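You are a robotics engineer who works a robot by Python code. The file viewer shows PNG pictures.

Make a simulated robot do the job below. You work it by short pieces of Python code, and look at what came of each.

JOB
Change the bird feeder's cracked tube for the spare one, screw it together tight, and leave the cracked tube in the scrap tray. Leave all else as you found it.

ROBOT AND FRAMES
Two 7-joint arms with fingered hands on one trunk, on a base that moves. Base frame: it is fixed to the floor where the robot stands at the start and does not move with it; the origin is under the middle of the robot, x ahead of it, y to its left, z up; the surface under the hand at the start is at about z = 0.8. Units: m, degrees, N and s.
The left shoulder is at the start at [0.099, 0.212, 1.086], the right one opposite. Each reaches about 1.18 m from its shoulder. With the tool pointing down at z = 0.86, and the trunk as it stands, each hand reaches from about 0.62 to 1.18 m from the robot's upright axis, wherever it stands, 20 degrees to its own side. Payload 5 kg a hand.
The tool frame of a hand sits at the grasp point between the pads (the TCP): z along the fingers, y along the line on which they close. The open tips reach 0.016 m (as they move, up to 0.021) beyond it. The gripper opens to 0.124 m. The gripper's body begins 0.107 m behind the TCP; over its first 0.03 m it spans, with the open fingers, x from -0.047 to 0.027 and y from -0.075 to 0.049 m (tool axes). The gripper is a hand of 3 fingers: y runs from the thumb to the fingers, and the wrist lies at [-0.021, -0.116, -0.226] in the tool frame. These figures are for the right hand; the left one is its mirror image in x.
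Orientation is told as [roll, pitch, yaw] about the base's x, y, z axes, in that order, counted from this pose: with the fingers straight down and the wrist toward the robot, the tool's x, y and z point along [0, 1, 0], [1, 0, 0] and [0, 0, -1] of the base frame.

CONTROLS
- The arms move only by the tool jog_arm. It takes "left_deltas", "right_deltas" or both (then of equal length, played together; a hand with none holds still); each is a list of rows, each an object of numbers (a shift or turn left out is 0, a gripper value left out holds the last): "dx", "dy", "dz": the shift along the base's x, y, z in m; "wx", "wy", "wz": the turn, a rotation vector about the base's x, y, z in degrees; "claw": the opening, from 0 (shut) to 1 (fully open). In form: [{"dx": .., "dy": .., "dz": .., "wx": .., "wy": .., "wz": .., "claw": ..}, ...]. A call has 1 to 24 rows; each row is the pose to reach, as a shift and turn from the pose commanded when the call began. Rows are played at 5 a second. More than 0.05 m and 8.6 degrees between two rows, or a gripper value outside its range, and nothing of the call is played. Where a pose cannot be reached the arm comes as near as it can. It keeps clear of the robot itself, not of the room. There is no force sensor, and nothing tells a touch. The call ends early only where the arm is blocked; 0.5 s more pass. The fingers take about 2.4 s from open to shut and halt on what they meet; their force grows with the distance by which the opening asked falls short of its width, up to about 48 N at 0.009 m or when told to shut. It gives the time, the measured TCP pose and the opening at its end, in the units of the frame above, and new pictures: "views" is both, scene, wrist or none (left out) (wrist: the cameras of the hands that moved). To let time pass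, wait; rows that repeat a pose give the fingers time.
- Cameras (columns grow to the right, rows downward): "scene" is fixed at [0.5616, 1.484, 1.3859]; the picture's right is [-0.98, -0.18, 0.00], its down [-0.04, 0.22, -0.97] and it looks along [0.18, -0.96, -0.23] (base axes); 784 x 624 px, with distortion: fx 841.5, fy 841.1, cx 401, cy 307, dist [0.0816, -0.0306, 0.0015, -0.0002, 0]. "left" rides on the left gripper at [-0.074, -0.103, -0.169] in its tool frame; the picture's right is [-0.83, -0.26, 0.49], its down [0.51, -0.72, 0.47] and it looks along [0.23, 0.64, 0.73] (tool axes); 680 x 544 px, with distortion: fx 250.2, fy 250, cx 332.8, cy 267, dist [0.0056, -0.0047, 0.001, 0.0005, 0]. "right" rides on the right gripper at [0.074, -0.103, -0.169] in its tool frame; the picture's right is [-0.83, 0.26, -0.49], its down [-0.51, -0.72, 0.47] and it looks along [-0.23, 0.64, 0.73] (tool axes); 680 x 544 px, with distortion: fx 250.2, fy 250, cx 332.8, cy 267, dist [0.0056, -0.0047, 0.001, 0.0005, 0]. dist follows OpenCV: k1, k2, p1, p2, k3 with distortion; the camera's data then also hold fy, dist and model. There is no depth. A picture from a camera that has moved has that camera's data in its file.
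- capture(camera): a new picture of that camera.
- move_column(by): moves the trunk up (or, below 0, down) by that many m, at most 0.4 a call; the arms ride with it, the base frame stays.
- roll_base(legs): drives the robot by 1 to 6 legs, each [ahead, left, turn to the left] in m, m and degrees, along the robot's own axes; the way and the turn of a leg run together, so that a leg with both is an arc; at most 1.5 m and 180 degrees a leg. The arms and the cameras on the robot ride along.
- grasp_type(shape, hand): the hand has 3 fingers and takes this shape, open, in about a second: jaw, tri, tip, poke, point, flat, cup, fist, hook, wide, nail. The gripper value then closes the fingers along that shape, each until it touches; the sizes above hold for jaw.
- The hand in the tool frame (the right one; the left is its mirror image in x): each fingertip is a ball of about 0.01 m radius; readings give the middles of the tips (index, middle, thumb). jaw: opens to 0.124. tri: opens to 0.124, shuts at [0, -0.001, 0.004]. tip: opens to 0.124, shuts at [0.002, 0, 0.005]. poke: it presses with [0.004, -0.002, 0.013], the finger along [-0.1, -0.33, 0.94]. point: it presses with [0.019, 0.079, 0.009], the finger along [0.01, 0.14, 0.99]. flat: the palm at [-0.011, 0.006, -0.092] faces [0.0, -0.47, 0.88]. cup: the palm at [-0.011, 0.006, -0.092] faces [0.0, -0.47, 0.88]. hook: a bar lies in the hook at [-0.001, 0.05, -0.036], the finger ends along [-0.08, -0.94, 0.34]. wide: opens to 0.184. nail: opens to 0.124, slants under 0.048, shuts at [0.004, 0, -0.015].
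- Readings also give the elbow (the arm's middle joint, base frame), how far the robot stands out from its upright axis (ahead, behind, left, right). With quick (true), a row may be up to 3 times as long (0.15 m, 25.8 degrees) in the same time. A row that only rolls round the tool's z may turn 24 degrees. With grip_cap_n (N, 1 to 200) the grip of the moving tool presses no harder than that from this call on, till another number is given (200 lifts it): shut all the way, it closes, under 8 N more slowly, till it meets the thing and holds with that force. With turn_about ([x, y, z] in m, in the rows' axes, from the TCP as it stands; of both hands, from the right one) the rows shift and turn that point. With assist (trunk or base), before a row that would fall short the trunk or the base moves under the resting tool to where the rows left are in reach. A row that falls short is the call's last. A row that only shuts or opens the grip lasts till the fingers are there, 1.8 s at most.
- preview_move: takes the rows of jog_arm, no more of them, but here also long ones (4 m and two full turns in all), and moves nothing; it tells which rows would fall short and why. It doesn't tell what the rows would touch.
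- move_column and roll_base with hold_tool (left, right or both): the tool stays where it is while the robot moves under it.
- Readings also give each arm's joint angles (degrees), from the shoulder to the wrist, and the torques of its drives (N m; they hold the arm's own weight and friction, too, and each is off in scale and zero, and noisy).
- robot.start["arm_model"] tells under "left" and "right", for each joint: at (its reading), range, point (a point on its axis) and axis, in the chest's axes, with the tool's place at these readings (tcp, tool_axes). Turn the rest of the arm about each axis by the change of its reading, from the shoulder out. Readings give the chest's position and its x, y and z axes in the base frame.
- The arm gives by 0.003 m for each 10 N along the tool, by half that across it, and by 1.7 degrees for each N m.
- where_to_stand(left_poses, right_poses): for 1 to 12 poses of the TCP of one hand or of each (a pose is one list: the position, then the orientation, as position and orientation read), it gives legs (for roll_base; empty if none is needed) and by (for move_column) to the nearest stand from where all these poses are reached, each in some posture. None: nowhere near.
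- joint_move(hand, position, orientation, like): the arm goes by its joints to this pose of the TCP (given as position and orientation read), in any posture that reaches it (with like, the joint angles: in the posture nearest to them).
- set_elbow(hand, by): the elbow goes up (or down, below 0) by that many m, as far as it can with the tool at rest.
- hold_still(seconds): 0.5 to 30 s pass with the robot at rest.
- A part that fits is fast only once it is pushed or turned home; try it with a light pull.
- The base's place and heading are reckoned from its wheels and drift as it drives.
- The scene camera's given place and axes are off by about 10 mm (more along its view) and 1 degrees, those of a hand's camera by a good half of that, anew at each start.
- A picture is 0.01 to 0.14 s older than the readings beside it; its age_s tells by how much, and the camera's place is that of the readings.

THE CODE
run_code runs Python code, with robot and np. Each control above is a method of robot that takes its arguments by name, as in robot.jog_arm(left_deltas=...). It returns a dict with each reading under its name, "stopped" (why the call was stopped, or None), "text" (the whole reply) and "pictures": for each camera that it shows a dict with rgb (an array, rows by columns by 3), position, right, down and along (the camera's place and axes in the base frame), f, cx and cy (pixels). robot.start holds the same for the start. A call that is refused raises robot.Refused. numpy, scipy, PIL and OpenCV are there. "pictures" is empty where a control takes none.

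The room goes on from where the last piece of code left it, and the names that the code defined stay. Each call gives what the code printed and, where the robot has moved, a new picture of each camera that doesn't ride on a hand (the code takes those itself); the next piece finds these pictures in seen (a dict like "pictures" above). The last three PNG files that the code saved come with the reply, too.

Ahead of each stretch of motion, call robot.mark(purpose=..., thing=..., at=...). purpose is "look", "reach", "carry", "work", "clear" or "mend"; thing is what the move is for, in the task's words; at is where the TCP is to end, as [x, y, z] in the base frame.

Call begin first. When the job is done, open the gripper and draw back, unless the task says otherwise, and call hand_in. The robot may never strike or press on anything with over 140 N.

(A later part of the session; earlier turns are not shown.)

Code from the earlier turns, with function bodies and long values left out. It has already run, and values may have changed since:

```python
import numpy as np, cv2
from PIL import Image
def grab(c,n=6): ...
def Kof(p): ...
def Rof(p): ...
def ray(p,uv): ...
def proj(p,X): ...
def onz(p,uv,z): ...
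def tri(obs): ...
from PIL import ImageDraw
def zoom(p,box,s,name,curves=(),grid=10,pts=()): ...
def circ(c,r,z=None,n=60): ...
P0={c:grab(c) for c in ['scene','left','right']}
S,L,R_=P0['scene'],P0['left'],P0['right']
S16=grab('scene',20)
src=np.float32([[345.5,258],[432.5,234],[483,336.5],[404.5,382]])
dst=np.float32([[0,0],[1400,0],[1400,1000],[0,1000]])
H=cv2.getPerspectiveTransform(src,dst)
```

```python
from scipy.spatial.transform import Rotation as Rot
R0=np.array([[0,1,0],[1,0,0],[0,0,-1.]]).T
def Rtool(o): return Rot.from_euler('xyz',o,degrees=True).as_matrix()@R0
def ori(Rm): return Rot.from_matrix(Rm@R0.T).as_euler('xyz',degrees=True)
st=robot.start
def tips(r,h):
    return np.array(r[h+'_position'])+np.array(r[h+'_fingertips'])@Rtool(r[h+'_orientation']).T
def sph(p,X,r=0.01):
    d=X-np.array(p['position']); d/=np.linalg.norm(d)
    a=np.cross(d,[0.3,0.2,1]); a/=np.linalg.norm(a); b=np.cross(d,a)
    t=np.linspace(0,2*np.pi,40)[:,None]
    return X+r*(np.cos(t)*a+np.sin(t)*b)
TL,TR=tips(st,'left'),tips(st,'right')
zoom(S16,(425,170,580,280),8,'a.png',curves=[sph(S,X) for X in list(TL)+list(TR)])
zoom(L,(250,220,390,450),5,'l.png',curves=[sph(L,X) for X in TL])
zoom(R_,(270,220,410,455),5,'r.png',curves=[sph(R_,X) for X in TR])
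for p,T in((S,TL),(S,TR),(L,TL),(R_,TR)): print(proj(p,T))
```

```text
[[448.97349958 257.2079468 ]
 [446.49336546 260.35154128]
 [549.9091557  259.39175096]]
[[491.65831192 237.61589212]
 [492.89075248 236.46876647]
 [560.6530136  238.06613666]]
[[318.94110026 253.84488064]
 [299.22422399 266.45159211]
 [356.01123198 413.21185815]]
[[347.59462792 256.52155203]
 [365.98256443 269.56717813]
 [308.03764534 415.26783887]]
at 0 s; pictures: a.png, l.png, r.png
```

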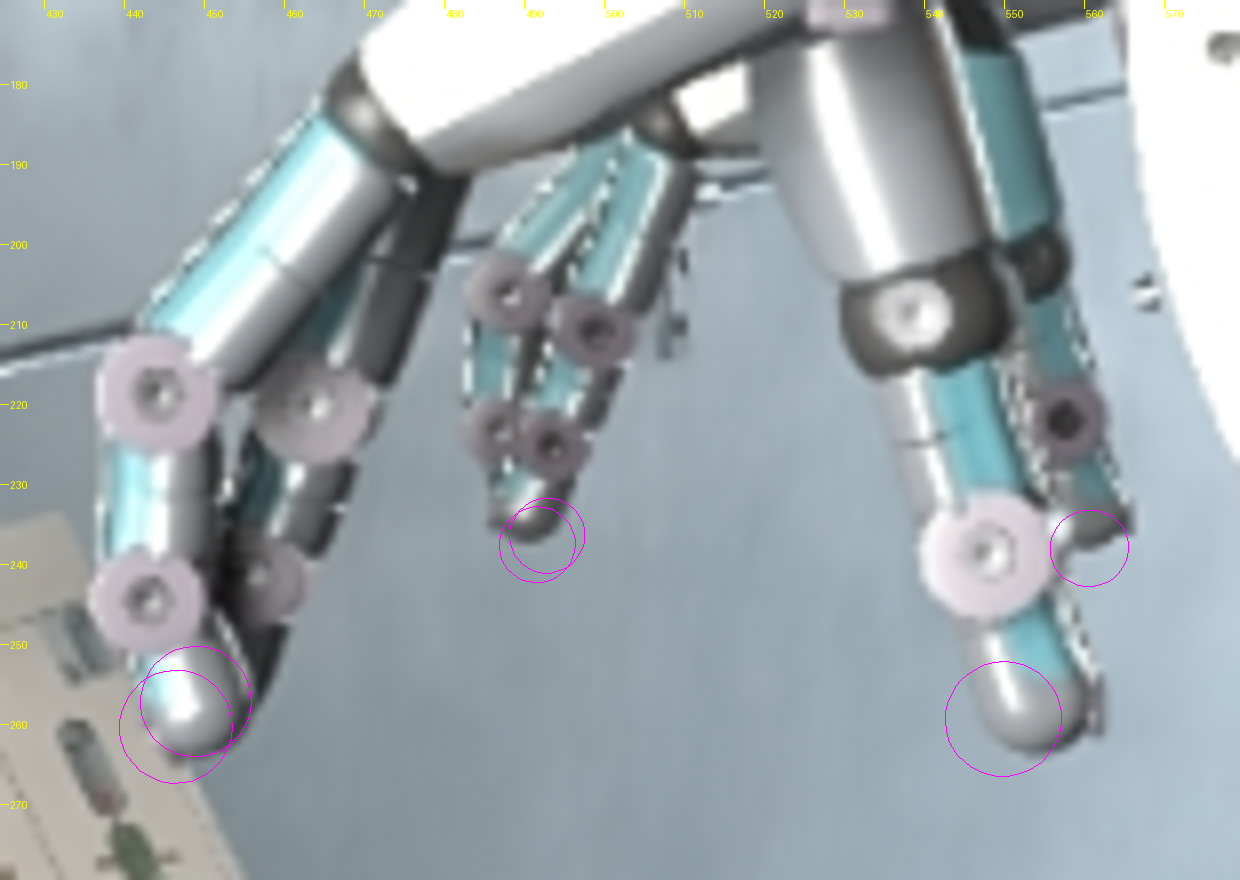

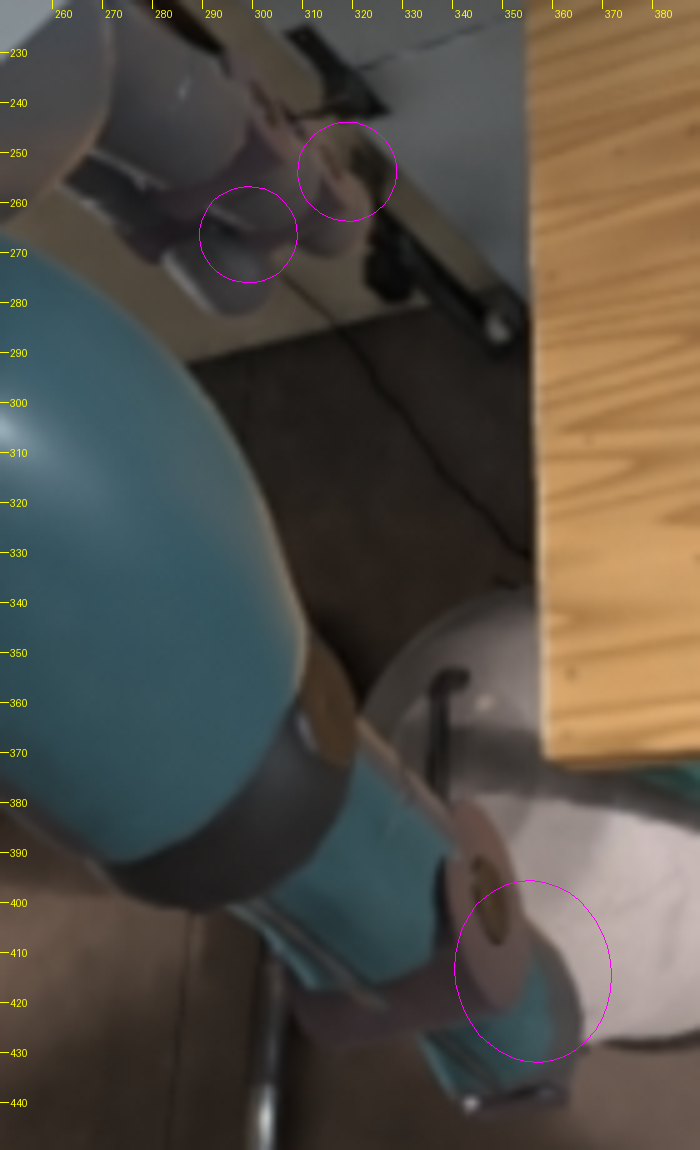

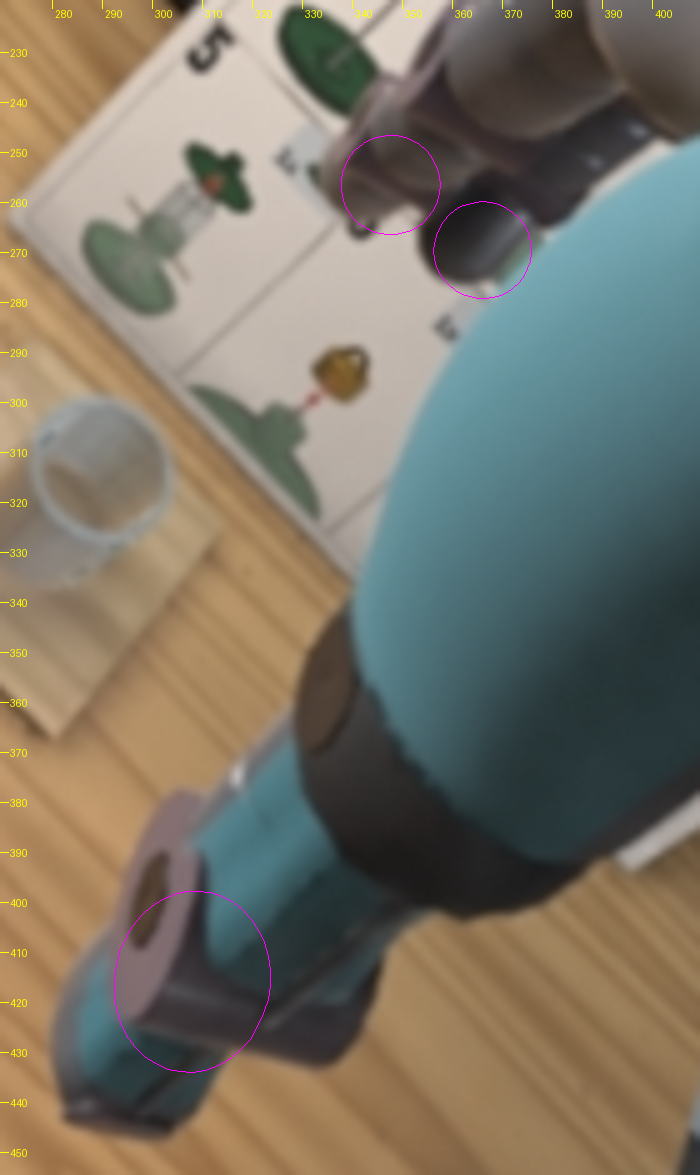

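```python
from scipy.optimize import least_squares
AM=st['arm_model']
def fk(h,q,r=st,full=False):
    m=AM[h]; Rm=np.eye(3); t=np.zeros(3); pts=[]
    for i in range(7):
        a=np.array(m['axis'][i]);a=a/np.linalg.norm(a);p=np.array(m['point'][i])
        pts.append(Rm@p+t)
        Ri=Rot.from_rotvec(a*np.radians(q[i]-m['at'][i])).as_matrix()
        t=Rm@(p-Ri@p)+t; Rm=Rm@Ri
    C=np.array(r['chest axes']).T; c=np.array(r['chest position'])
    pos=C@(Rm@np.array(m['tcp'])+t)+c; Rt=C@Rm@np.array(m['tool_axes']).T
    if full: return pos,Rt,[C@p+c for p in pts]
    return pos,Rt
print(fk('right',st['right_joint angles'],full=True))
def ik(h,pos,Rt,q0,r=st):
    rg=np.array(AM[h]['range']); q0=np.clip(q0,rg[:,0]+.01,rg[:,1]-.01)
    def f(q):
        p,Rm=fk(h,q,r); return np.r_[(p-pos)*1000,Rot.from_matrix(Rm@Rt.T).as_rotvec()*300,(q-q0)*0.01]
    s=least_squares(f,q0,bounds=(rg[:,0],rg[:,1])); e=f(s.x)
    return s.x,np.linalg.norm(e[:3]),np.degrees(np.linalg.norm(e[3:6])/300)
np.set_printoptions(precision=4,suppress=True,linewidth=160)
for sgn in (1,-1):
    q=np.array(st['right_joint angles'])
    for yaw in range(0,sgn*220,sgn*20):
        q,ep,er=ik('right',np.array([0.846,0.092,1.015]),Rtool([0,0,yaw]),q)
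        print(yaw,q.round(0),round(ep,1),round(er,1),fk('right',q,full=True)[2][3].round(2))
```

```text
(array([ 0.62563967, -0.30023363,  1.13209853]), array([[ 1.71138061e-03,  1.00002368e+00,  1.34294363e-03],
       [ 9.99998579e-01, -1.74808121e-03,  3.04168157e-04],
       [ 2.89517224e-04,  1.34231995e-03, -1.00002516e+00]]), [array([ 0.098948, -0.1284  ,  1.0866  ]), array([ 0.098948, -0.2121  ,  1.0866  ]), array([ 0.173357  , -0.33331342,  1.06728273]), array([ 0.36987829, -0.6061561 ,  1.04804577]), array([ 0.43365404, -0.5286498 ,  1.1538518 ]), array([ 0.50945511, -0.32140213,  1.35748707]), array([ 0.54265141, -0.32142355,  1.31357705])])
0 [ 118.   13.  -59.   89. -135.  102. -122.] 0.0 0.0 [ 0.57 -0.29  1.04]
20 [ 116.   15.  -57.   89. -128.   93. -140.] 0.0 0.0 [ 0.56 -0.31  1.03]
40 [ 115.   16.  -54.   86. -118.   87. -161.] 0.0 0.0 [ 0.56 -0.32  1.02]
60 [ 134.   24.  -83.   86.  -90.   63. -172.] 14.8 5.3 [ 0.54 -0.38  1.15]
80 [ 139.   26.  -91.   94.  -90.   55. -172.] 53.6 20.4 [ 0.53 -0.39  1.18]
100 [ 170.   16. -139.  105.  -90.    3. -172.] 80.7 34.9 [ 0.45 -0.32  1.39]
120 [ 157.   -0. -147.   52. -164.  -81. -103.] 12.7 7.2 [ 0.52 -0.19  1.31]
140 [ 151.   -5. -147.   37. -164.  -99. -115.] 19.7 10.8 [ 0.54 -0.15  1.26]
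160 [ 145.  -10. -147.   23. -164. -115. -125.] 31.7 16.3 [ 0.55 -0.11  1.21]
180 [ 149.   -9. -147.   30. -164. -115. -140.] 56.9 23.9 [ 0.54 -0.12  1.24]
200 [ 152.   -9. -147.   36. -164. -115. -154.] 85.7 33.0 [ 0.53 -0.11  1.26]
0 [ 118.   13.  -59.   89. -135.  102. -122.] 0.0 0.0 [ 0.57 -0.29  1.04]
-20 [ 119.    9.  -61.   85. -141.  113. -106.] 0.0 0.0 [ 0.57 -0.25  1.04]
-40 [ 130.    8.  -76.   79. -127.  115.  -82.] 0.0 0.0 [ 0.58 -0.24  1.13]
-60 [ 140.    4.  -91.   71. -109.  115.  -61.] 0.0 0.0 [ 0.57 -0.21  1.2 ]
-80 [ 146.   -2. -104.   60.  -91.  115.  -46.] 0.0 0.0 [ 0.55 -0.16  1.24]
-100 [ 151.  -10. -120.   48.  -69.  115.  -35.] 0.0 0.0 [ 0.53 -0.1   1.26]
-120 [ 154.  -19. -147.   36.  -38.  115.  -28.] 2.6 0.7 [ 0.51 -0.04  1.27]
-140 [ 154.  -16. -147.   37.  -28.  115.   -8.] 15.2 3.9 [ 0.52 -0.06  1.27]
-160 [ 152.  -14. -147.   35.  -17.  115.   12.] 19.8 4.7 [ 0.52 -0.08  1.26]
-180 [ 149.  -13. -147.   30.   -7.  115.   31.] 15.5 3.4 [ 0.54 -0.09  1.24]
-200 [ 146.  -12. -147.   22.    0.  115.   50.] 2.8 0.5 [ 0.55 -0.09  1.21]
at 0 s; pictures: none, as the robot has not moved
```

```python
def ikc(h,pos,Rt,q0,r=st):
    rg=np.array(AM[h]['range'],float); rg[:,0]+=2; rg[:,1]-=2; q0=np.clip(q0,rg[:,0]+.01,rg[:,1]-.01)
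    def f(q):
        p,Rm=fk(h,q,r); return np.r_[(p-pos)*1000,Rot.from_matrix(Rm@Rt.T).as_rotvec()*300,(q-q0)*0.01]
    s=least_squares(f,q0,bounds=(rg[:,0],rg[:,1])); e=f(s.x)
    return s.x,round(np.linalg.norm(e[:3]),1),round(np.degrees(np.linalg.norm(e[3:6])/300),1)
qB=np.array([118,25,-59,89,45,-102,58.])
for sgn in (1,-1):
    q=qB
    for yaw in range(0,sgn*200,sgn*20):
        q,ep,er=ikc('right',np.array([0.846,0.092,1.015]),Rtool([0,0,yaw]),q)
        print(yaw,q.round(0),ep,er,fk('right',q,full=True)[2][3].round(2))
def Rside(yaw,tilt): return Rot.from_euler('z',yaw,degrees=True).as_matrix()@Rot.from_euler('x',tilt,degrees=True).as_matrix()@R0
for nm,q0 in (('A',np.array([118,25,-59,89,-135,102,-122.])),('B',qB)):
  for pos in ([0.846,0.092,0.85],[0.846,0.092,1.1],[0.744,-0.313,0.86],[1.08,-0.025,0.86],[0.68,-0.08,0.83]):
    for yaw,tilt in ((-20,35),(-40,35),(0,35),(-20,50)):
        q,ep,er=ikc('right',np.array(pos),Rside(yaw,tilt),q0)
        print(nm,pos,yaw,tilt,q.round(0),ep,er,fk('right',q,full=True)[2][3].round(2))
```

```text
0 [ 119.   13.  -61.   89.   46. -101.   59.] 0.0 0.0 [ 0.57 -0.29  1.04]
20 [117.  16. -58.  89.  53. -92.  40.] 0.0 0.0 [ 0.56 -0.32  1.03]
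40 [116.  17. -55.  86.  63. -86.  19.] 0.0 0.0 [ 0.56 -0.32  1.02]
60 [115.  16. -52.  80.  74. -85.  -4.] 0.0 0.0 [ 0.56 -0.31  1.02]
80 [115.  13. -49.  72.  83. -89. -27.] 0.0 0.0 [ 0.57 -0.29  1.02]
100 [117.   8. -48.  62.  90. -97. -48.] 0.0 0.0 [ 0.57 -0.26  1.04]
120 [ 120.    3.  -48.   50.   95. -107.  -69.] 0.0 0.0 [ 0.58 -0.21  1.06]
140 [ 129.   -0.  -65.   36.  109. -113.  -92.] 0.0 0.0 [ 0.58 -0.18  1.12]
160 [ 144.   -8. -127.   26.  162. -113. -125.] 5.3 1.1 [ 0.55 -0.12  1.21]
180 [ 149.   -9. -135.   34.  162. -113. -145.] 18.2 4.3 [ 0.54 -0.11  1.24]
0 [ 119.   13.  -61.   89.   46. -101.   59.] 0.0 0.0 [ 0.57 -0.29  1.04]
-20 [ 120.    9.  -62.   85.   40. -112.   75.] 0.0 0.0 [ 0.58 -0.26  1.05]
-40 [ 132.    8.  -79.   79.   56. -113.  100.] 0.0 0.0 [ 0.57 -0.25  1.14]
-60 [ 142.    4.  -94.   71.   74. -113.  119.] 0.0 0.0 [ 0.56 -0.21  1.21]
-80 [ 148.   -3. -108.   60.   92. -113.  134.] 0.0 0.0 [ 0.54 -0.16  1.25]
-100 [ 153.  -11. -125.   48.  115. -113.  144.] 0.0 0.0 [ 0.52 -0.09  1.27]
-120 [ 155.  -17. -145.   40.  141. -113.  154.] 5.9 1.7 [ 0.51 -0.05  1.28]
-140 [ 154.  -15. -145.   39.  150. -113.  170.] 15.5 5.9 [ 0.52 -0.07  1.28]
-160 [ 152.  -12. -145.   35.  155. -113.  170.] 30.2 20.6 [ 0.53 -0.09  1.26]
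-180 [ 149.   -9. -145.   30.  160. -113.  170.] 58.7 36.4 [ 0.54 -0.12  1.24]
A [0.846, 0.092, 0.85] -20 35 [  91.   21.  -53.  104. -154.   80.  -89.] 0.0 0.0 [ 0.49 -0.36  0.84]
A [0.846, 0.092, 0.85] -40 35 [  97.   19.  -62.  103. -162.   94.  -66.] 0.0 0.0 [ 0.51 -0.34  0.87]
A [0.846, 0.092, 0.85] 0 35 [  92.   24.  -51.   99. -136.   68. -111.] 0.0 0.0 [ 0.48 -0.38  0.85]
A [0.846, 0.092, 0.85] -20 50 [  81.   22.  -46.  107. -158.   67.  -86.] 0.0 0.0 [ 0.44 -0.36  0.78]
A [0.846, 0.092, 1.1] -20 35 [ 111.   16.  -46.   99. -140.   96.  -91.] 0.0 0.0 [ 0.56 -0.32  0.99]
A [0.846, 0.092, 1.1] -40 35 [ 113.   12.  -49.   99. -152.  109.  -76.] 0.0 0.0 [ 0.57 -0.28  1.  ]
A [0.846, 0.092, 1.1] 0 35 [ 111.   19.  -43.   95. -125.   86. -111.] 0.0 0.0 [ 0.55 -0.34  0.99]
A [0.846, 0.092, 1.1] -20 50 [ 103.   18.  -40.  105. -144.   86.  -86.] 0.0 0.0 [ 0.53 -0.34  0.93]
A [0.744, -0.313, 0.86] -20 35 [  92.   77.  -59.  119. -121.   47.  -98.] 0.0 0.0 [ 0.23 -0.67  1.02]
A [0.744, -0.313, 0.86] -40 35 [  88.   73.  -54.  126. -140.   66.  -72.] 0.0 0.0 [ 0.25 -0.66  1.  ]
A [0.744, -0.313, 0.86] 0 35 [  87.   74.  -51.  110.  -94.   45. -138.] 0.0 0.0 [ 0.24 -0.66  1.  ]
A [0.744, -0.313, 0.86] -20 50 [  51.   30.   13.  118. -127.   78. -131.] 0.0 0.0 [ 0.24 -0.46  0.7 ]
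A [1.08, -0.025, 0.86] -20 35 [ 104.   17.  -50.   61. -138.   58. -114.] 0.0 0.0 [ 0.54 -0.32  0.93]
A [1.08, -0.025, 0.86] -40 35 [ 104.   15.  -54.   65. -155.   68.  -88.] 0.0 0.0 [ 0.54 -0.31  0.93]
A [1.08, -0.025, 0.86] 0 35 [ 106.   14.  -43.   49. -119.   57. -150.] 0.0 0.0 [ 0.55 -0.3   0.95]
A [1.08, -0.025, 0.86] -20 50 [  97.   18.  -43.   65. -135.   48. -113.] 0.0 0.0 [ 0.52 -0.34  0.89]
A [0.68, -0.08, 0.83] -20 35 [  77.   48.  -46.  133. -148.   79.  -84.] 0.0 0.0 [ 0.34 -0.55  0.84]
A [0.68, -0.08, 0.83] -40 35 [  79.   41.  -50.  135. -162.   99.  -67.] 0.0 0.0 [ 0.37 -0.5   0.82]
A [0.68, -0.08, 0.83] 0 35 [  80.   54.  -47.  127. -129.   62. -105.] 0.0 0.0 [ 0.33 -0.58  0.88]
A [0.68, -0.08, 0.83] -20 50 [  57.   42.  -28.  134. -151.   67.  -89.] 0.0 0.0 [ 0.26 -0.52  0.76]
B [0.846, 0.092, 0.85] -20 35 [ 91.  21. -53. 104.  26. -80.  91.] 0.0 0.0 [ 0.49 -0.36  0.84]
B [0.846, 0.092, 0.85] -40 35 [ 93.  16. -57. 103.  14. -95. 109.] 0.0 0.0 [ 0.5  -0.32  0.85]
B [0.846, 0.092, 0.85] 0 35 [ 92.  24. -51.  99.  44. -68.  69.] 0.0 0.0 [ 0.48 -0.38  0.85]
B [0.846, 0.092, 0.85] -20 50 [ 81.  22. -46. 107.  22. -67.  94.] 0.0 0.0 [ 0.44 -0.36  0.78]
B [0.846, 0.092, 1.1] -20 35 [111.  16. -46.  99.  40. -96.  89.] 0.0 0.0 [ 0.56 -0.32  0.99]
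B [0.846, 0.092, 1.1] -40 35 [ 113.   12.  -49.   99.   28. -109.  104.] 0.0 0.0 [ 0.57 -0.28  1.  ]
B [0.846, 0.092, 1.1] 0 35 [111.  19. -43.  95.  55. -86.  69.] 0.0 0.0 [ 0.55 -0.34  0.99]
B [0.846, 0.092, 1.1] -20 50 [103.  18. -40. 105.  36. -86.  94.] 0.0 0.0 [ 0.53 -0.34  0.93]
B [0.744, -0.313, 0.86] -20 35 [ 92.  77. -59. 119.  59. -48.  82.] 0.0 0.0 [ 0.23 -0.67  1.02]
B [0.744, -0.313, 0.86] -40 35 [ 88.  73. -54. 126.  40. -66. 108.] 0.0 0.0 [ 0.25 -0.66  1.  ]
B [0.744, -0.313, 0.86] 0 35 [ 87.  74. -51. 110.  86. -45.  42.] 0.0 0.0 [ 0.24 -0.66  1.  ]
B [0.744, -0.313, 0.86] -20 50 [ 51.  30.  13. 118.  53. -78.  49.] 0.0 0.0 [ 0.24 -0.46  0.7 ]
B [1.08, -0.025, 0.86] -20 35 [104.  17. -50.  61.  42. -58.  66.] 0.0 0.0 [ 0.54 -0.32  0.93]
B [1.08, -0.025, 0.86] -40 35 [104.  15. -54.  65.  25. -68.  92.] 0.0 0.0 [ 0.54 -0.31  0.93]
B [1.08, -0.025, 0.86] 0 35 [106.  14. -43.  49.  61. -57.  30.] 0.0 0.0 [ 0.55 -0.3   0.95]
B [1.08, -0.025, 0.86] -20 50 [ 97.  18. -43.  65.  45. -48.  67.] 0.0 0.0 [ 0.52 -0.34  0.89]
B [0.68, -0.08, 0.83] -20 35 [ 77.  48. -46. 133.  32. -79.  96.] 0.0 0.0 [ 0.34 -0.55  0.84]
B [0.68, -0.08, 0.83] -40 35 [  77.   40.  -49.  135.   17. -100.  111.] 0.0 0.0 [ 0.37 -0.5   0.81]
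B [0.68, -0.08, 0.83] 0 35 [ 80.  54. -47. 127.  51. -62.  75.] 0.0 0.0 [ 0.33 -0.58  0.88]
B [0.68, -0.08, 0.83] -20 50 [ 57.  42. -28. 134.  29. -67.  91.] 0.0 0.0 [ 0.26 -0.52  0.76]
at 0 s; pictures: none, as the robot has not moved
```

```python
d=np.array([0.846,0.092,1.015])-np.array(st['right_position'])
rows=[dict(dx=d[0],dy=d[1],dz=d[2],wz=w) for w in (0,40,45,50,55,60)]
r=robot.preview_move(right_deltas=rows); print(r['text'])
rows=[dict(dx=d[0],dy=d[1],dz=d[2],wz=w) for w in (0,-20,-40,-60,-80,-100,-120)]
r=robot.preview_move(right_deltas=rows); print(r['text'])
poses=[[0.846,0.092,1.015,0,0,40],[0.846,0.092,1.015,0,0,-60],[0.846,0.092,0.85]+list(ori(Rside(-20,35))),[1.08,-0.025,0.86]+list(ori(Rside(-40,35))),[0.744,-0.313,0.86]+list(ori(Rside(-20,35)))]
print(robot.where_to_stand(right_poses=[[float(x) for x in p] for p in poses])['text'])
import copy
for up in (0.12,0.2):
    r2=dict(st); r2['chest position']=np.array(st['chest position'])+[0,0,up]
    for sgn in (1,-1):
        q=np.array([108,25,-59,89,-135,92,-122.])
        for yaw in range(0,sgn*140,sgn*20):
            if yaw>60: break
            q,ep,er=ikc('right',np.array([0.846,0.092,1.015]),Rtool([0,0,yaw]),q,r2)
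            print(up,yaw,q.round(0),ep,er,fk('right',q,r2,full=True)[2][3].round(2))
```

```text
right hand would fall short: row 6 (row 6: joint 7 at its end (1 is at the shoulder); short by 0.0 m and 7.0 degrees; another posture of the arm reaches the last pose; with assist the robot looks for a place from which the rows are in reach)
right fingertips at the last pose, as now bent (base frame): [[0.874, 0.159, 1.011], [0.896, 0.146, 1.01], [0.81, 0.03, 1.013]]
every row is in reach
right fingertips at the last pose, as now bent (base frame): [[0.819, 0.027, 1.011], [0.797, 0.039, 1.01], [0.882, 0.155, 1.013]]
legs: [[0.075, 0.0, 0.0]]
by: 0.0
0.12 0 [ 110.   15.  -64.   92. -140.   95. -118.] 0.0 0.0 [ 0.55 -0.31  1.09]
0.12 20 [ 109.   19.  -63.   92. -132.   85. -137.] 0.0 0.0 [ 0.55 -0.33  1.09]
0.12 40 [ 108.   20.  -60.   89. -121.   78. -160.] 0.0 0.0 [ 0.54 -0.34  1.08]
0.12 60 [ 135.   25.  -99.   89.  -90.   48. -170.] 13.2 5.2 [ 0.54 -0.38  1.27]
0.12 0 [ 110.   15.  -64.   92. -140.   95. -118.] 0.0 0.0 [ 0.55 -0.31  1.09]
0.12 -20 [ 111.   11.  -65.   88. -146.  107. -102.] 0.0 0.0 [ 0.56 -0.27  1.09]
0.12 -40 [ 118.    9.  -75.   82. -137.  113.  -80.] 0.0 0.0 [ 0.57 -0.25  1.15]
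0.12 -60 [ 129.    5.  -90.   74. -118.  113.  -58.] 0.0 0.0 [ 0.58 -0.22  1.23]
0.12 -80 [ 136.   -1. -102.   64. -100.  113.  -41.] 0.0 0.0 [ 0.57 -0.17  1.28]
0.12 -100 [ 140.   -7. -113.   52.  -81.  113.  -28.] 0.0 0.0 [ 0.56 -0.12  1.3 ]
0.12 -120 [ 142.  -13. -129.   40.  -58.  113.  -19.] 0.0 0.0 [ 0.55 -0.07  1.31]
0.2 0 [ 105.   16.  -67.   92. -145.   91. -117.] 0.0 0.0 [ 0.54 -0.31  1.13]
0.2 20 [ 105.   20.  -66.   92. -136.   79. -136.] 0.0 0.0 [ 0.53 -0.34  1.13]
0.2 40 [ 104.   21.  -64.   89. -124.   71. -159.] 0.0 0.0 [ 0.53 -0.35  1.13]
0.2 60 [ 135.   24. -108.   88.  -90.   38. -170.] 10.9 4.4 [ 0.55 -0.37  1.34]
0.2 0 [ 105.   16.  -67.   92. -145.   91. -117.] 0.0 0.0 [ 0.54 -0.31  1.13]
0.2 -20 [ 105.   12.  -67.   88. -150.  103. -101.] 0.0 0.0 [ 0.55 -0.28  1.13]
0.2 -40 [ 107.    7.  -69.   82. -151.  113.  -84.] 0.0 0.0 [ 0.55 -0.24  1.14]
0.2 -60 [ 120.    5.  -87.   74. -127.  113.  -58.] 0.0 0.0 [ 0.58 -0.22  1.24]
0.2 -80 [ 127.   -0.  -98.   64. -109.  113.  -40.] 0.0 0.0 [ 0.58 -0.17  1.29]
0.2 -100 [ 131.   -6. -107.   52.  -91.  113.  -26.] 0.0 0.0 [ 0.57 -0.13  1.31]
0.2 -120 [ 133.  -11. -118.   39.  -72.  113.  -15.] 0.0 0.0 [ 0.56 -0.09  1.32]
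at 0 s; pictures: scene
```

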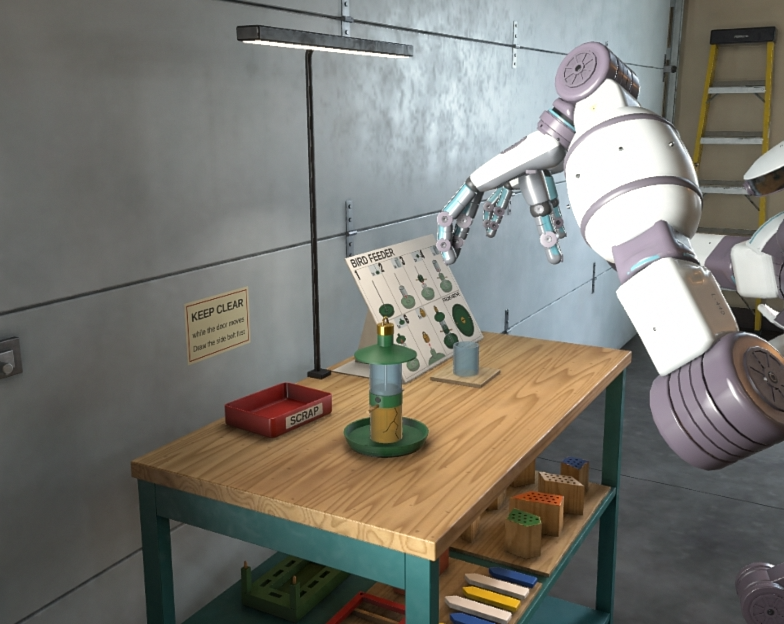

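```python
robot.mark(purpose='reach',thing='bird feeder dish',at=[0.72,0.18,0.86])
r=robot.move_column(by=0.13,hold_tool='both'); print(r['text'])
r=robot.grasp_type(shape='flat',hand='left'); print(r['text'])
LAST=r
```

```text
time_s: 2.7
left_position: [0.6405, 0.2988, 1.1837]
left_orientation: [-0.1, 0.0, 0.0]
left_grip_width: 0.1236
left_shape: jaw
left_fingertips: [[-0.0092, 0.0712, 0.0045], [0.0159, 0.0715, 0.0048], [0.0001, -0.0723, 0.0017]]
left_joint angles: [101.1, 61.7, -39.0, 123.2, 70.2, -101.7, 48.3]
left_joint torques: [30.47, 9.36, 12.74, -2.13, -0.61, 0.33, 0.03]
left_elbow: [0.3233, 0.6236, 1.158]
right_position: [0.6252, -0.2993, 1.131]
right_orientation: [-0.1, -0.1, -0.1]
right_grip_width: 0.1236
right_shape: jaw
right_fingertips: [[0.0083, 0.071, 0.0037], [-0.0158, 0.0703, 0.0047], [0.0012, -0.0719, 0.0018]]
right_joint angles: [91.4, 64.1, -35.1, 128.0, -113.1, 98.4, -130.5]
right_joint torques: [27.53, 12.32, 15.25, -0.5, -0.93, -0.91, 0.01]
right_elbow: [0.2933, -0.6318, 1.133]
trunk travel left (down, up): [-0.405, 0.158]
robot x, y, heading: [-0.0009, 0.0, 0.2]
stands out: [0.736, 0.269, 0.717, 0.727]
chest position: [0.0596, -0.0009, 1.2196]
chest axes: [[0.8714, 0.0, -0.4906], [0.0, 1.0, 0.0], [0.4906, 0.0, 0.8714]]
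time_s: 3.6
left_position: [0.6403, 0.2983, 1.1859]
left_orientation: [-0.1, 0.0, 0.1]
left_grip_width: 0.119
left_shape: flat
left_fingertips: [[-0.0158, 0.1169, -0.0278], [0.0154, 0.126, -0.0186], [-0.0577, 0.0652, -0.0567]]
left_joint angles: [101.2, 61.7, -38.9, 123.2, 70.2, -101.8, 48.4]
left_joint torques: [29.72, 9.45, 12.32, -3.17, -0.76, 0.83, 0.14]
left_elbow: [0.3224, 0.623, 1.1579]
right_position: [0.6256, -0.2999, 1.1302]
right_orientation: [-0.1, -0.1, -0.1]
right_grip_width: 0.1236
right_shape: jaw
right_fingertips: [[0.0083, 0.071, 0.0037], [-0.0158, 0.0703, 0.0047], [0.0012, -0.0719, 0.0018]]
right_joint angles: [91.5, 64.1, -35.1, 128.0, -113.1, 98.5, -130.5]
right_joint torques: [27.4, 11.47, 14.88, -0.98, -0.9, -0.95, -0.02]
right_elbow: [0.2933, -0.6318, 1.133]
trunk travel left (down, up): [-0.405, 0.158]
robot x, y, heading: [-0.0009, 0.0, 0.2]
stands out: [0.78, 0.269, 0.717, 0.727]
chest position: [0.0599, -0.0009, 1.2196]
chest axes: [[0.8713, 0.0, -0.4908], [0.0, 1.0, 0.0], [0.4908, 0.0, 0.8713]]
at 4 s; pictures: scene
```

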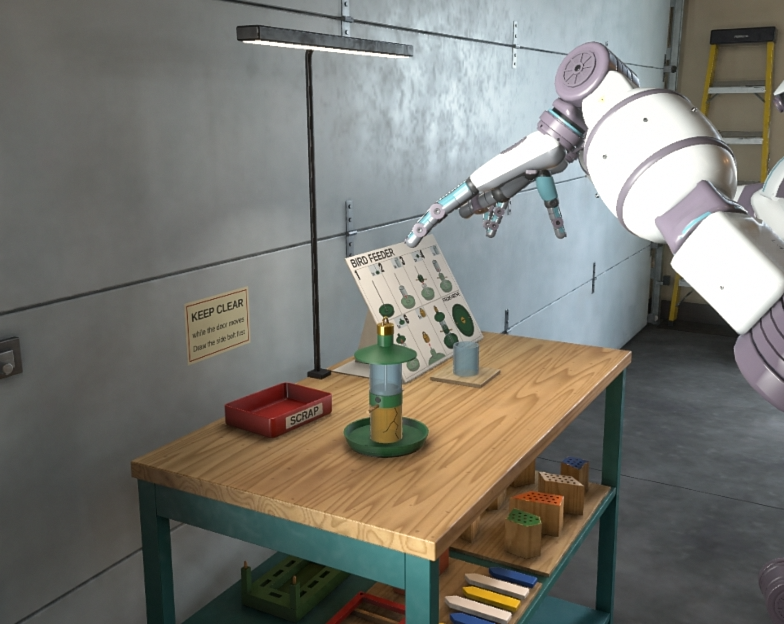

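```python
from scipy.spatial.transform import Slerp
CMD={'left':[np.array([0.6404,0.2985,1.1855]),R0.copy()],'right':[np.array([0.6253,-0.2998,1.1306]),R0.copy()]}
def Rz(a): return Rot.from_euler('z',a,degrees=True).as_matrix()
def ang(Ra,Rb): return np.degrees(Rot.from_matrix(Ra@Rb.T).magnitude())
def seg(p0,Ra,p1,Rb,n=None,step=0.04,astep=7.5,ease=True):
    k=1.5 if ease else 1.0
    if n is None: n=int(max(1,np.ceil(k*np.linalg.norm(p1-p0)/step),np.ceil(k*ang(Ra,Rb)/astep)))
    sl=Slerp([0,1],Rot.from_matrix([Ra,Rb])); out=[]
    for i in range(1,n+1):
        t=i/n; t=t*t*(3-2*t) if ease else t
        out.append((p0+(p1-p0)*t,sl(t).as_matrix()))
    return out
def torows(h,poses,claw=None):
    p0,Ra=CMD[h]; rows=[]
    for i,(p,Rm) in enumerate(poses):
        d=p-p0; w=np.degrees(Rot.from_matrix(Rm@Ra.T).as_rotvec())
        row=dict(dx=float(d[0]),dy=float(d[1]),dz=float(d[2]),wx=float(w[0]),wy=float(w[1]),wz=float(w[2]))
        if claw is not None:
            c=claw[i] if hasattr(claw,'__len__') else claw
            if c is not None: row['claw']=float(c)
        rows.append(row)
    return rows
def show(r,hs=('left','right')):
    print('t',r['time_s'],'stopped',r['stopped'])
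    for h in hs:
        print(h,r[h+'_position'],r[h+'_orientation'],'w',r[h+'_grip_width'],'err mm',((np.array(r[h+'_position'])-CMD[h][0])*1000).round(1),'errdeg',np.degrees(Rot.from_matrix(Rtool(r[h+'_orientation'])@CMD[h][1].T).as_rotvec()).round(1))
        print('   q',r[h+'_joint angles'],'tq',r[h+'_joint torques'],'elbow',r[h+'_elbow']); print('   tips',r[h+'_fingertips'])
def play(left=None,right=None,lclaw=None,rclaw=None,quiet=False,**kw):
    global LAST
    a={}
    if left is not None: a['left_deltas']=torows('left',left,lclaw)
    if right is not None: a['right_deltas']=torows('right',right,rclaw)
    r=robot.jog_arm(**a,**kw); LAST=r
    if left is not None: CMD['left']=[left[-1][0].copy(),left[-1][1].copy()]
    if right is not None: CMD['right']=[right[-1][0].copy(),right[-1][1].copy()]
    if r['stopped']: print(r['text'])
    if not quiet: show(r,[h for h,v in (('left',left),('right',right)) if v is not None])
    return r
def prev(h,poses): print(robot.preview_move(**{h+'_deltas':torows(h,poses)})['text'])
F=np.array([0.846,0.092])
LT=np.array(LAST['left_fingertips']); dl=LT[1]-LT[0]; dl/=np.linalg.norm(dl); tm=(LT[0]+LT[1])/2
g=np.array([-0.29,0.07,0.955]); g-=dl*(g@dl); g/=np.linalg.norm(g)
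def leftpose(F,az=130,rr=0.047,lineyaw=42,z=0.814):
    e=np.array([np.cos(np.radians(lineyaw)),np.sin(np.radians(lineyaw)),0]); dn=np.array([0,0,-1.])
    Rm=np.stack([e,dn,np.cross(e,dn)],1)@np.stack([dl,g,np.cross(dl,g)],1).T
    c=np.array([F[0]+rr*np.cos(np.radians(az)),F[1]+rr*np.sin(np.radians(az)),z])
    return c-Rm@tm,Rm
pl,Rl=leftpose(F)
def pol(X): d=X[:2]-F; return (round(np.hypot(*d),3),round(np.degrees(np.arctan2(d[1],d[0]))%360),round(X[2],3))
print(pl,ori(Rl))
for nm,x in [('idx',LT[0]),('mid',LT[1]),('thumb',LT[2]),('wrist',[0.021,-0.116,-0.226]),('cam',[-0.074,-0.103,-0.169]),('knuckle',[0,0.04,-0.1])]: print(nm,pol(pl+Rl@np.array(x)))
print(ikc('left',pl,Rl,np.array(LAST['left_joint angles']),LAST), fk('left',ikc('left',pl,Rl,np.array(LAST['left_joint angles']),LAST)[0],LAST,True)[2][3])
out=np.array([np.cos(np.radians(150)),np.sin(np.radians(150)),0])
plh=pl+out*0.055+[0,0,0.07]
Lp=seg(*CMD['left'],plh,Rl,n=18); prev('left',Lp+[(pl,Rl)])
Rp=seg(*CMD['right'],np.array([0.846,0.092,1.085]),Rtool([0,0,-60]),n=18); prev('right',Rp)
for uv in [(237,33),(412,50),(310,50)]:
    o,d=ray(S,uv); n=np.array([0.33,0.944,0]); t=((np.array([1.067,-0.256,0])-o)@n)/(d@n); print('lamp',o+t*d)
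```

```text
[0.716  0.1997 0.8001] [ 17.5054   3.8405 -32.3345]
idx (np.float64(0.049), 150, np.float64(0.814))
mid (np.float64(0.05), 110, np.float64(0.814))
thumb (np.float64(0.112), 175, np.float64(0.832))
wrist (np.float64(0.27), 153, np.float64(1.029))
cam (np.float64(0.279), 169, np.float64(0.946))
knuckle (np.float64(0.121), 152, np.float64(0.893))
(array([ 79.9091,  51.5277, -64.3004, 114.6077,  37.4622, -69.4832,  22.4951]), np.float64(0.0), np.float64(0.0)) [0.3365 0.5653 1.0165]
every row is in reach
left fingertips at the last pose, as now bent (base frame): [[0.803, 0.117, 0.814], [0.828, 0.139, 0.814], [0.735, 0.104, 0.832]]
every row is in reach
right fingertips at the last pose, as now bent (base frame): [[0.889, 0.035, 1.082], [0.868, 0.023, 1.081], [0.81, 0.155, 1.084]]
lamp [ 1.2531 -0.3211  1.5484]
lamp [ 0.8492 -0.1799  1.5008]
lamp [ 1.0744 -0.2586  1.5085]
at 4 s; pictures: scene
```

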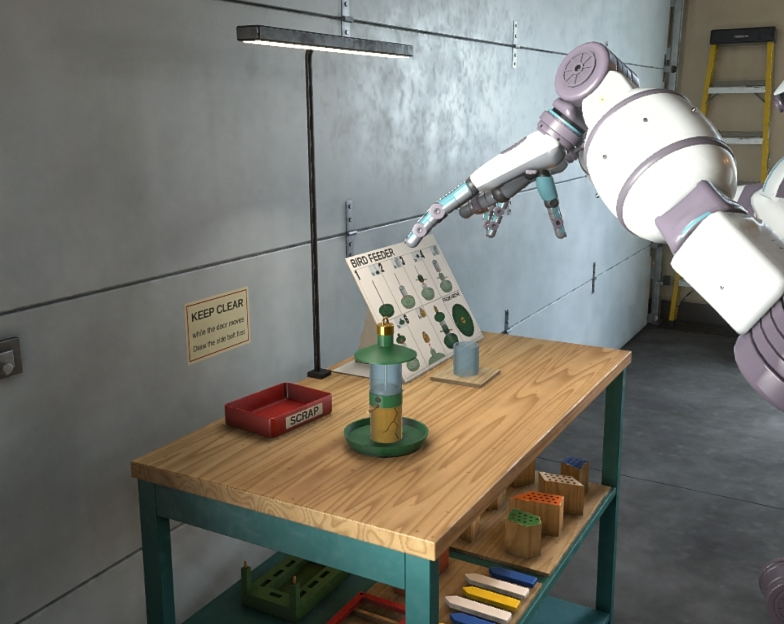

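```python
VIEWS=[]
def snap(tag,cams=('scene','left','right'),n=4):
    out={}
    for c in cams:
        p=grab(c,n); p['cam']=c; p['tag']=tag; p['read']={k:v for k,v in LAST.items() if k not in('pictures','text')}; VIEWS.append(p); out[c]=p
    return out
for c in P0: P0[c]['cam']=c; P0[c]['tag']='start'; P0[c]['read']={k:v for k,v in st.items() if k not in('pictures','text')}; VIEWS.append(P0[c])
V1=snap('flat')
robot.mark(purpose='reach',thing='dish and cap nut of the bird feeder',at=[0.846,0.092,1.085])
r=play(left=Lp,right=Rp,rclaw=list(np.linspace(1,0.5,19)[1:]))
V2=snap('hover')
Image.fromarray(V2['left']['rgb']).resize((1360,1088),Image.LANCZOS).save('l.png')
Image.fromarray(V2['right']['rgb']).resize((1360,1088),Image.LANCZOS).save('r.png')
```

```text
t 7.7 stopped None
left [0.6674, 0.2277, 0.8703] [17.6, 3.8, -32.4] w 0.0 err mm [-1.   0.5  0.2] errdeg [ 0.1 -0.1 -0.1]
   q [78.7, 57.7, -57.2, 124.4, 42.8, -75.4, 21.9] tq [30.6, 12.25, 14.48, 3.73, -0.61, 0.6, 0.18] elbow [0.3032, 0.602, 1.042]
   tips [[-0.0163, 0.1196, -0.0297], [0.0152, 0.1317, -0.0239], [-0.0508, 0.0693, -0.058]]
right [0.8456, 0.0923, 1.0852] [0.0, 0.3, -59.9] w 0.061 err mm [-0.4  0.3  0.2] errdeg [0.3 0.2 0.1]
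   q [135.9, 2.4, -103.5, 68.3, -101.1, 104.5, -59.7] tq [48.43, 4.26, 14.58, -5.56, -1.32, 0.4, 0.03] elbow [0.5381, -0.1997, 1.3387]
   tips [[0.0073, 0.0404, 0.0051], [-0.0149, 0.0405, 0.0053], [0.0002, -0.0413, 0.0043]]
at 8 s; pictures: scene, l.png, r.png
```

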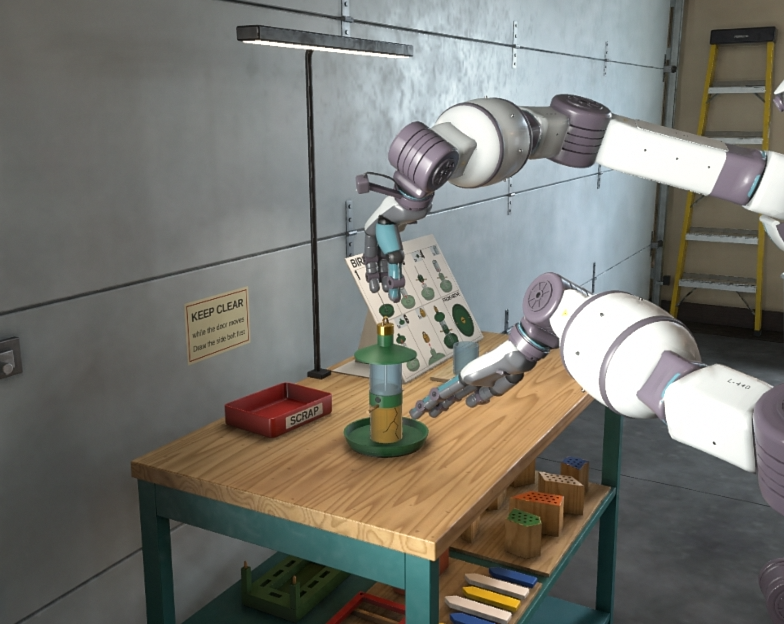

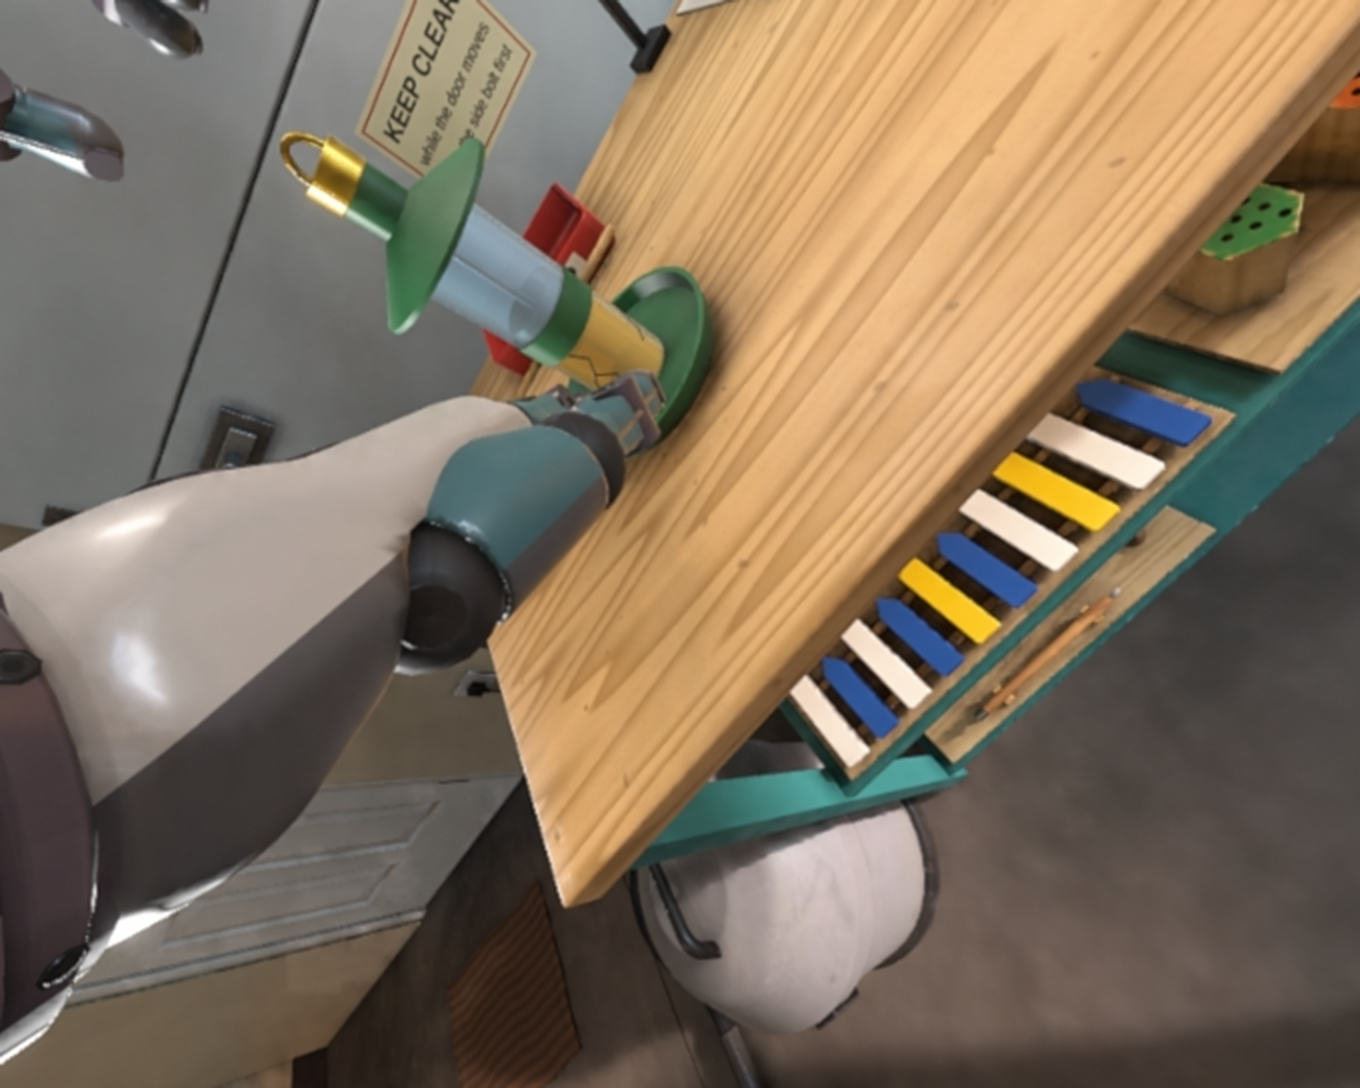

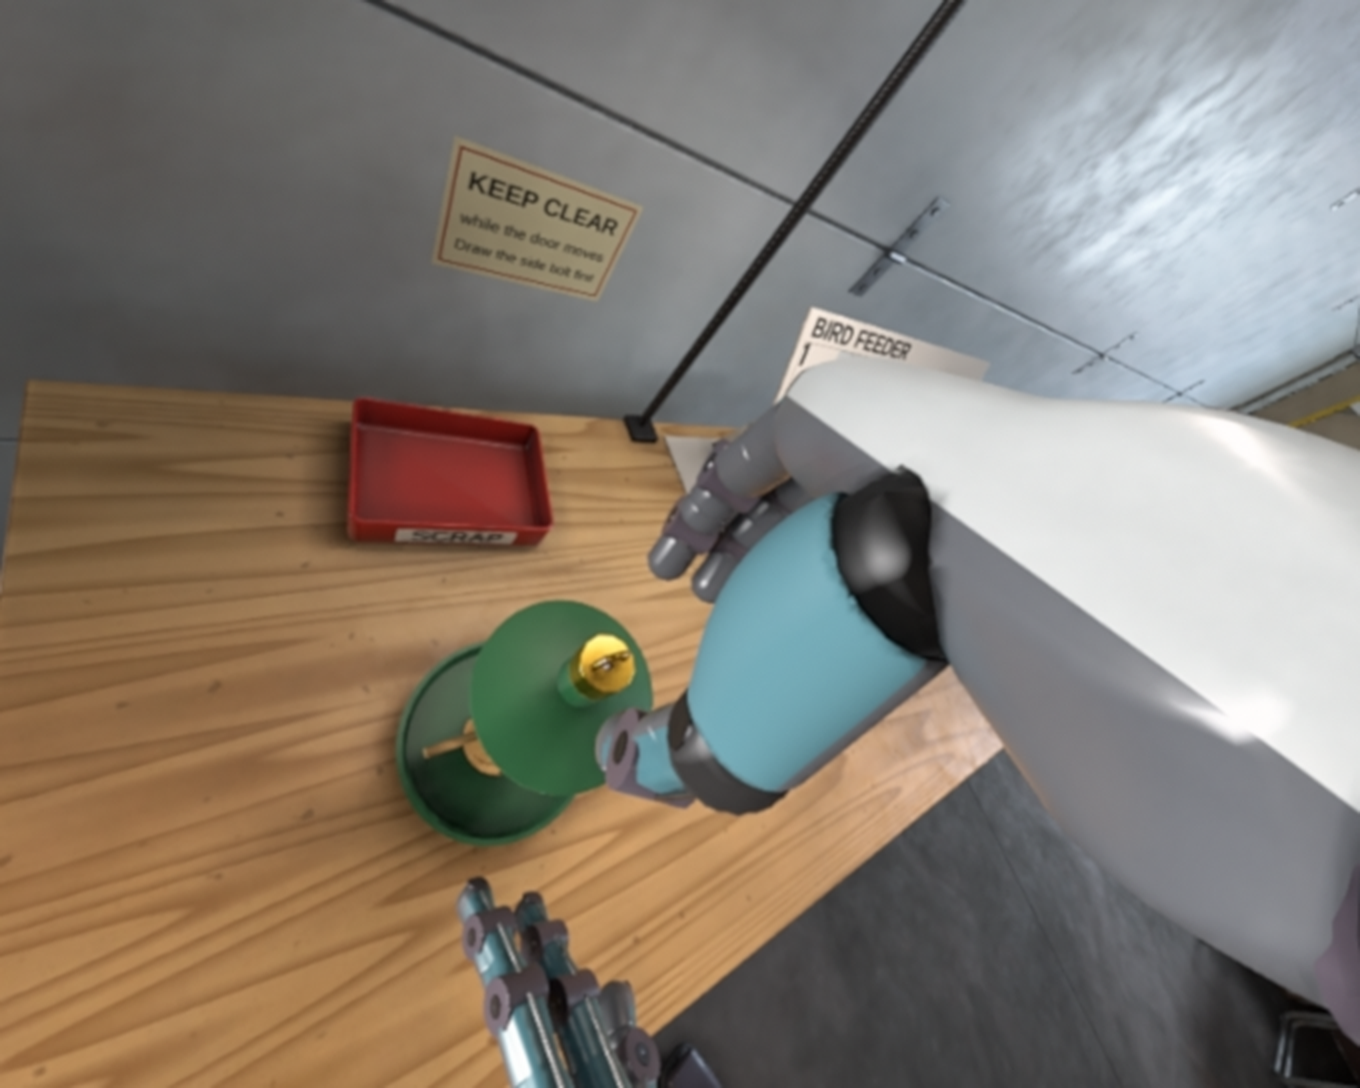

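```python
CAL={'scene':np.zeros(6),'left':np.zeros(6),'right':np.zeros(6)}
def cal(p,C=None,extra=None):
    C=CAL if C is None else C
    x=C[p['cam']]; Rc=Rof(p)
    if extra is not None: x=x+extra
    Rn=Rot.from_rotvec(np.radians(x[3:])).as_matrix()@Rc
    q=dict(p); q['position']=np.array(p['position'])+Rc.T@x[:3]*1e-3
    q['right'],q['down'],q['along']=Rn; return q
def fproj(p,X):
    Xc=(X-p['position'])@Rof(p).T; z=np.maximum(Xc[...,2],1e-3); x=Xc[...,0]/z;y=Xc[...,1]/z; r2=np.minimum(x*x+y*y,4)
    k1,k2,p1,p2,k3=p['dist']; s=1+k1*r2+k2*r2*r2
    return np.stack([p['f']*(x*s+2*p1*x*y+p2*(r2+2*x*x))+p['cx'],p['fy']*(y*s+p1*(r2+2*y*y)+2*p2*x*y)+p['cy']],-1)
def rect(p,O,ex,ey,W,H,res):
    u,v=np.meshgrid(np.arange(W)*res,np.arange(H)*res)
    X=O+u[...,None]*ex+v[...,None]*ey
    uv=fproj(p,X).astype(np.float32)
    return cv2.remap(p['rgb'],uv[...,0],uv[...,1],cv2.INTER_CUBIC,borderValue=0)
tu=np.array([0.33,0.944,0]);tu/=np.linalg.norm(tu); tv=np.array([tu[1],-tu[0],0])
O=np.array([0.711,0.426,0.8])+tv*0.62+tu*0.03
UV=[P0['scene'],P0['left'],P0['right'],V2['left'],V2['right']]
ims=[rect(cal(p),O,-tu,-tv,600,330,0.002) for p in UV]
Image.fromarray(np.vstack([np.hstack(ims[:2]),np.hstack(ims[2:4]),np.hstack([ims[4],ims[4]*0])])).save('a.png')
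# sign corners
for i,(p,b) in enumerate([(S,(175,280,260,370)),(L,(410,20,510,120)),(R_,(285,80,385,180)),(V2['left'],(170,0,280,110)),(V2['right'],(210,60,330,160))]):
    zoom(p,b,5,None).save(f's{i}.png')
W=Image.new('RGB',(1650,1100))
for i in range(5): W.paste(Image.open(f's{i}.png'),((i%3)*550 if i<3 else (i-3)*600,(i//3)*550))
W.save('b.png')
Image.open('a.png').save('a.png')
import os
for i in range(5): os.remove(f's{i}.png')
```

```text
at 8 s; pictures: b.png, a.png
```

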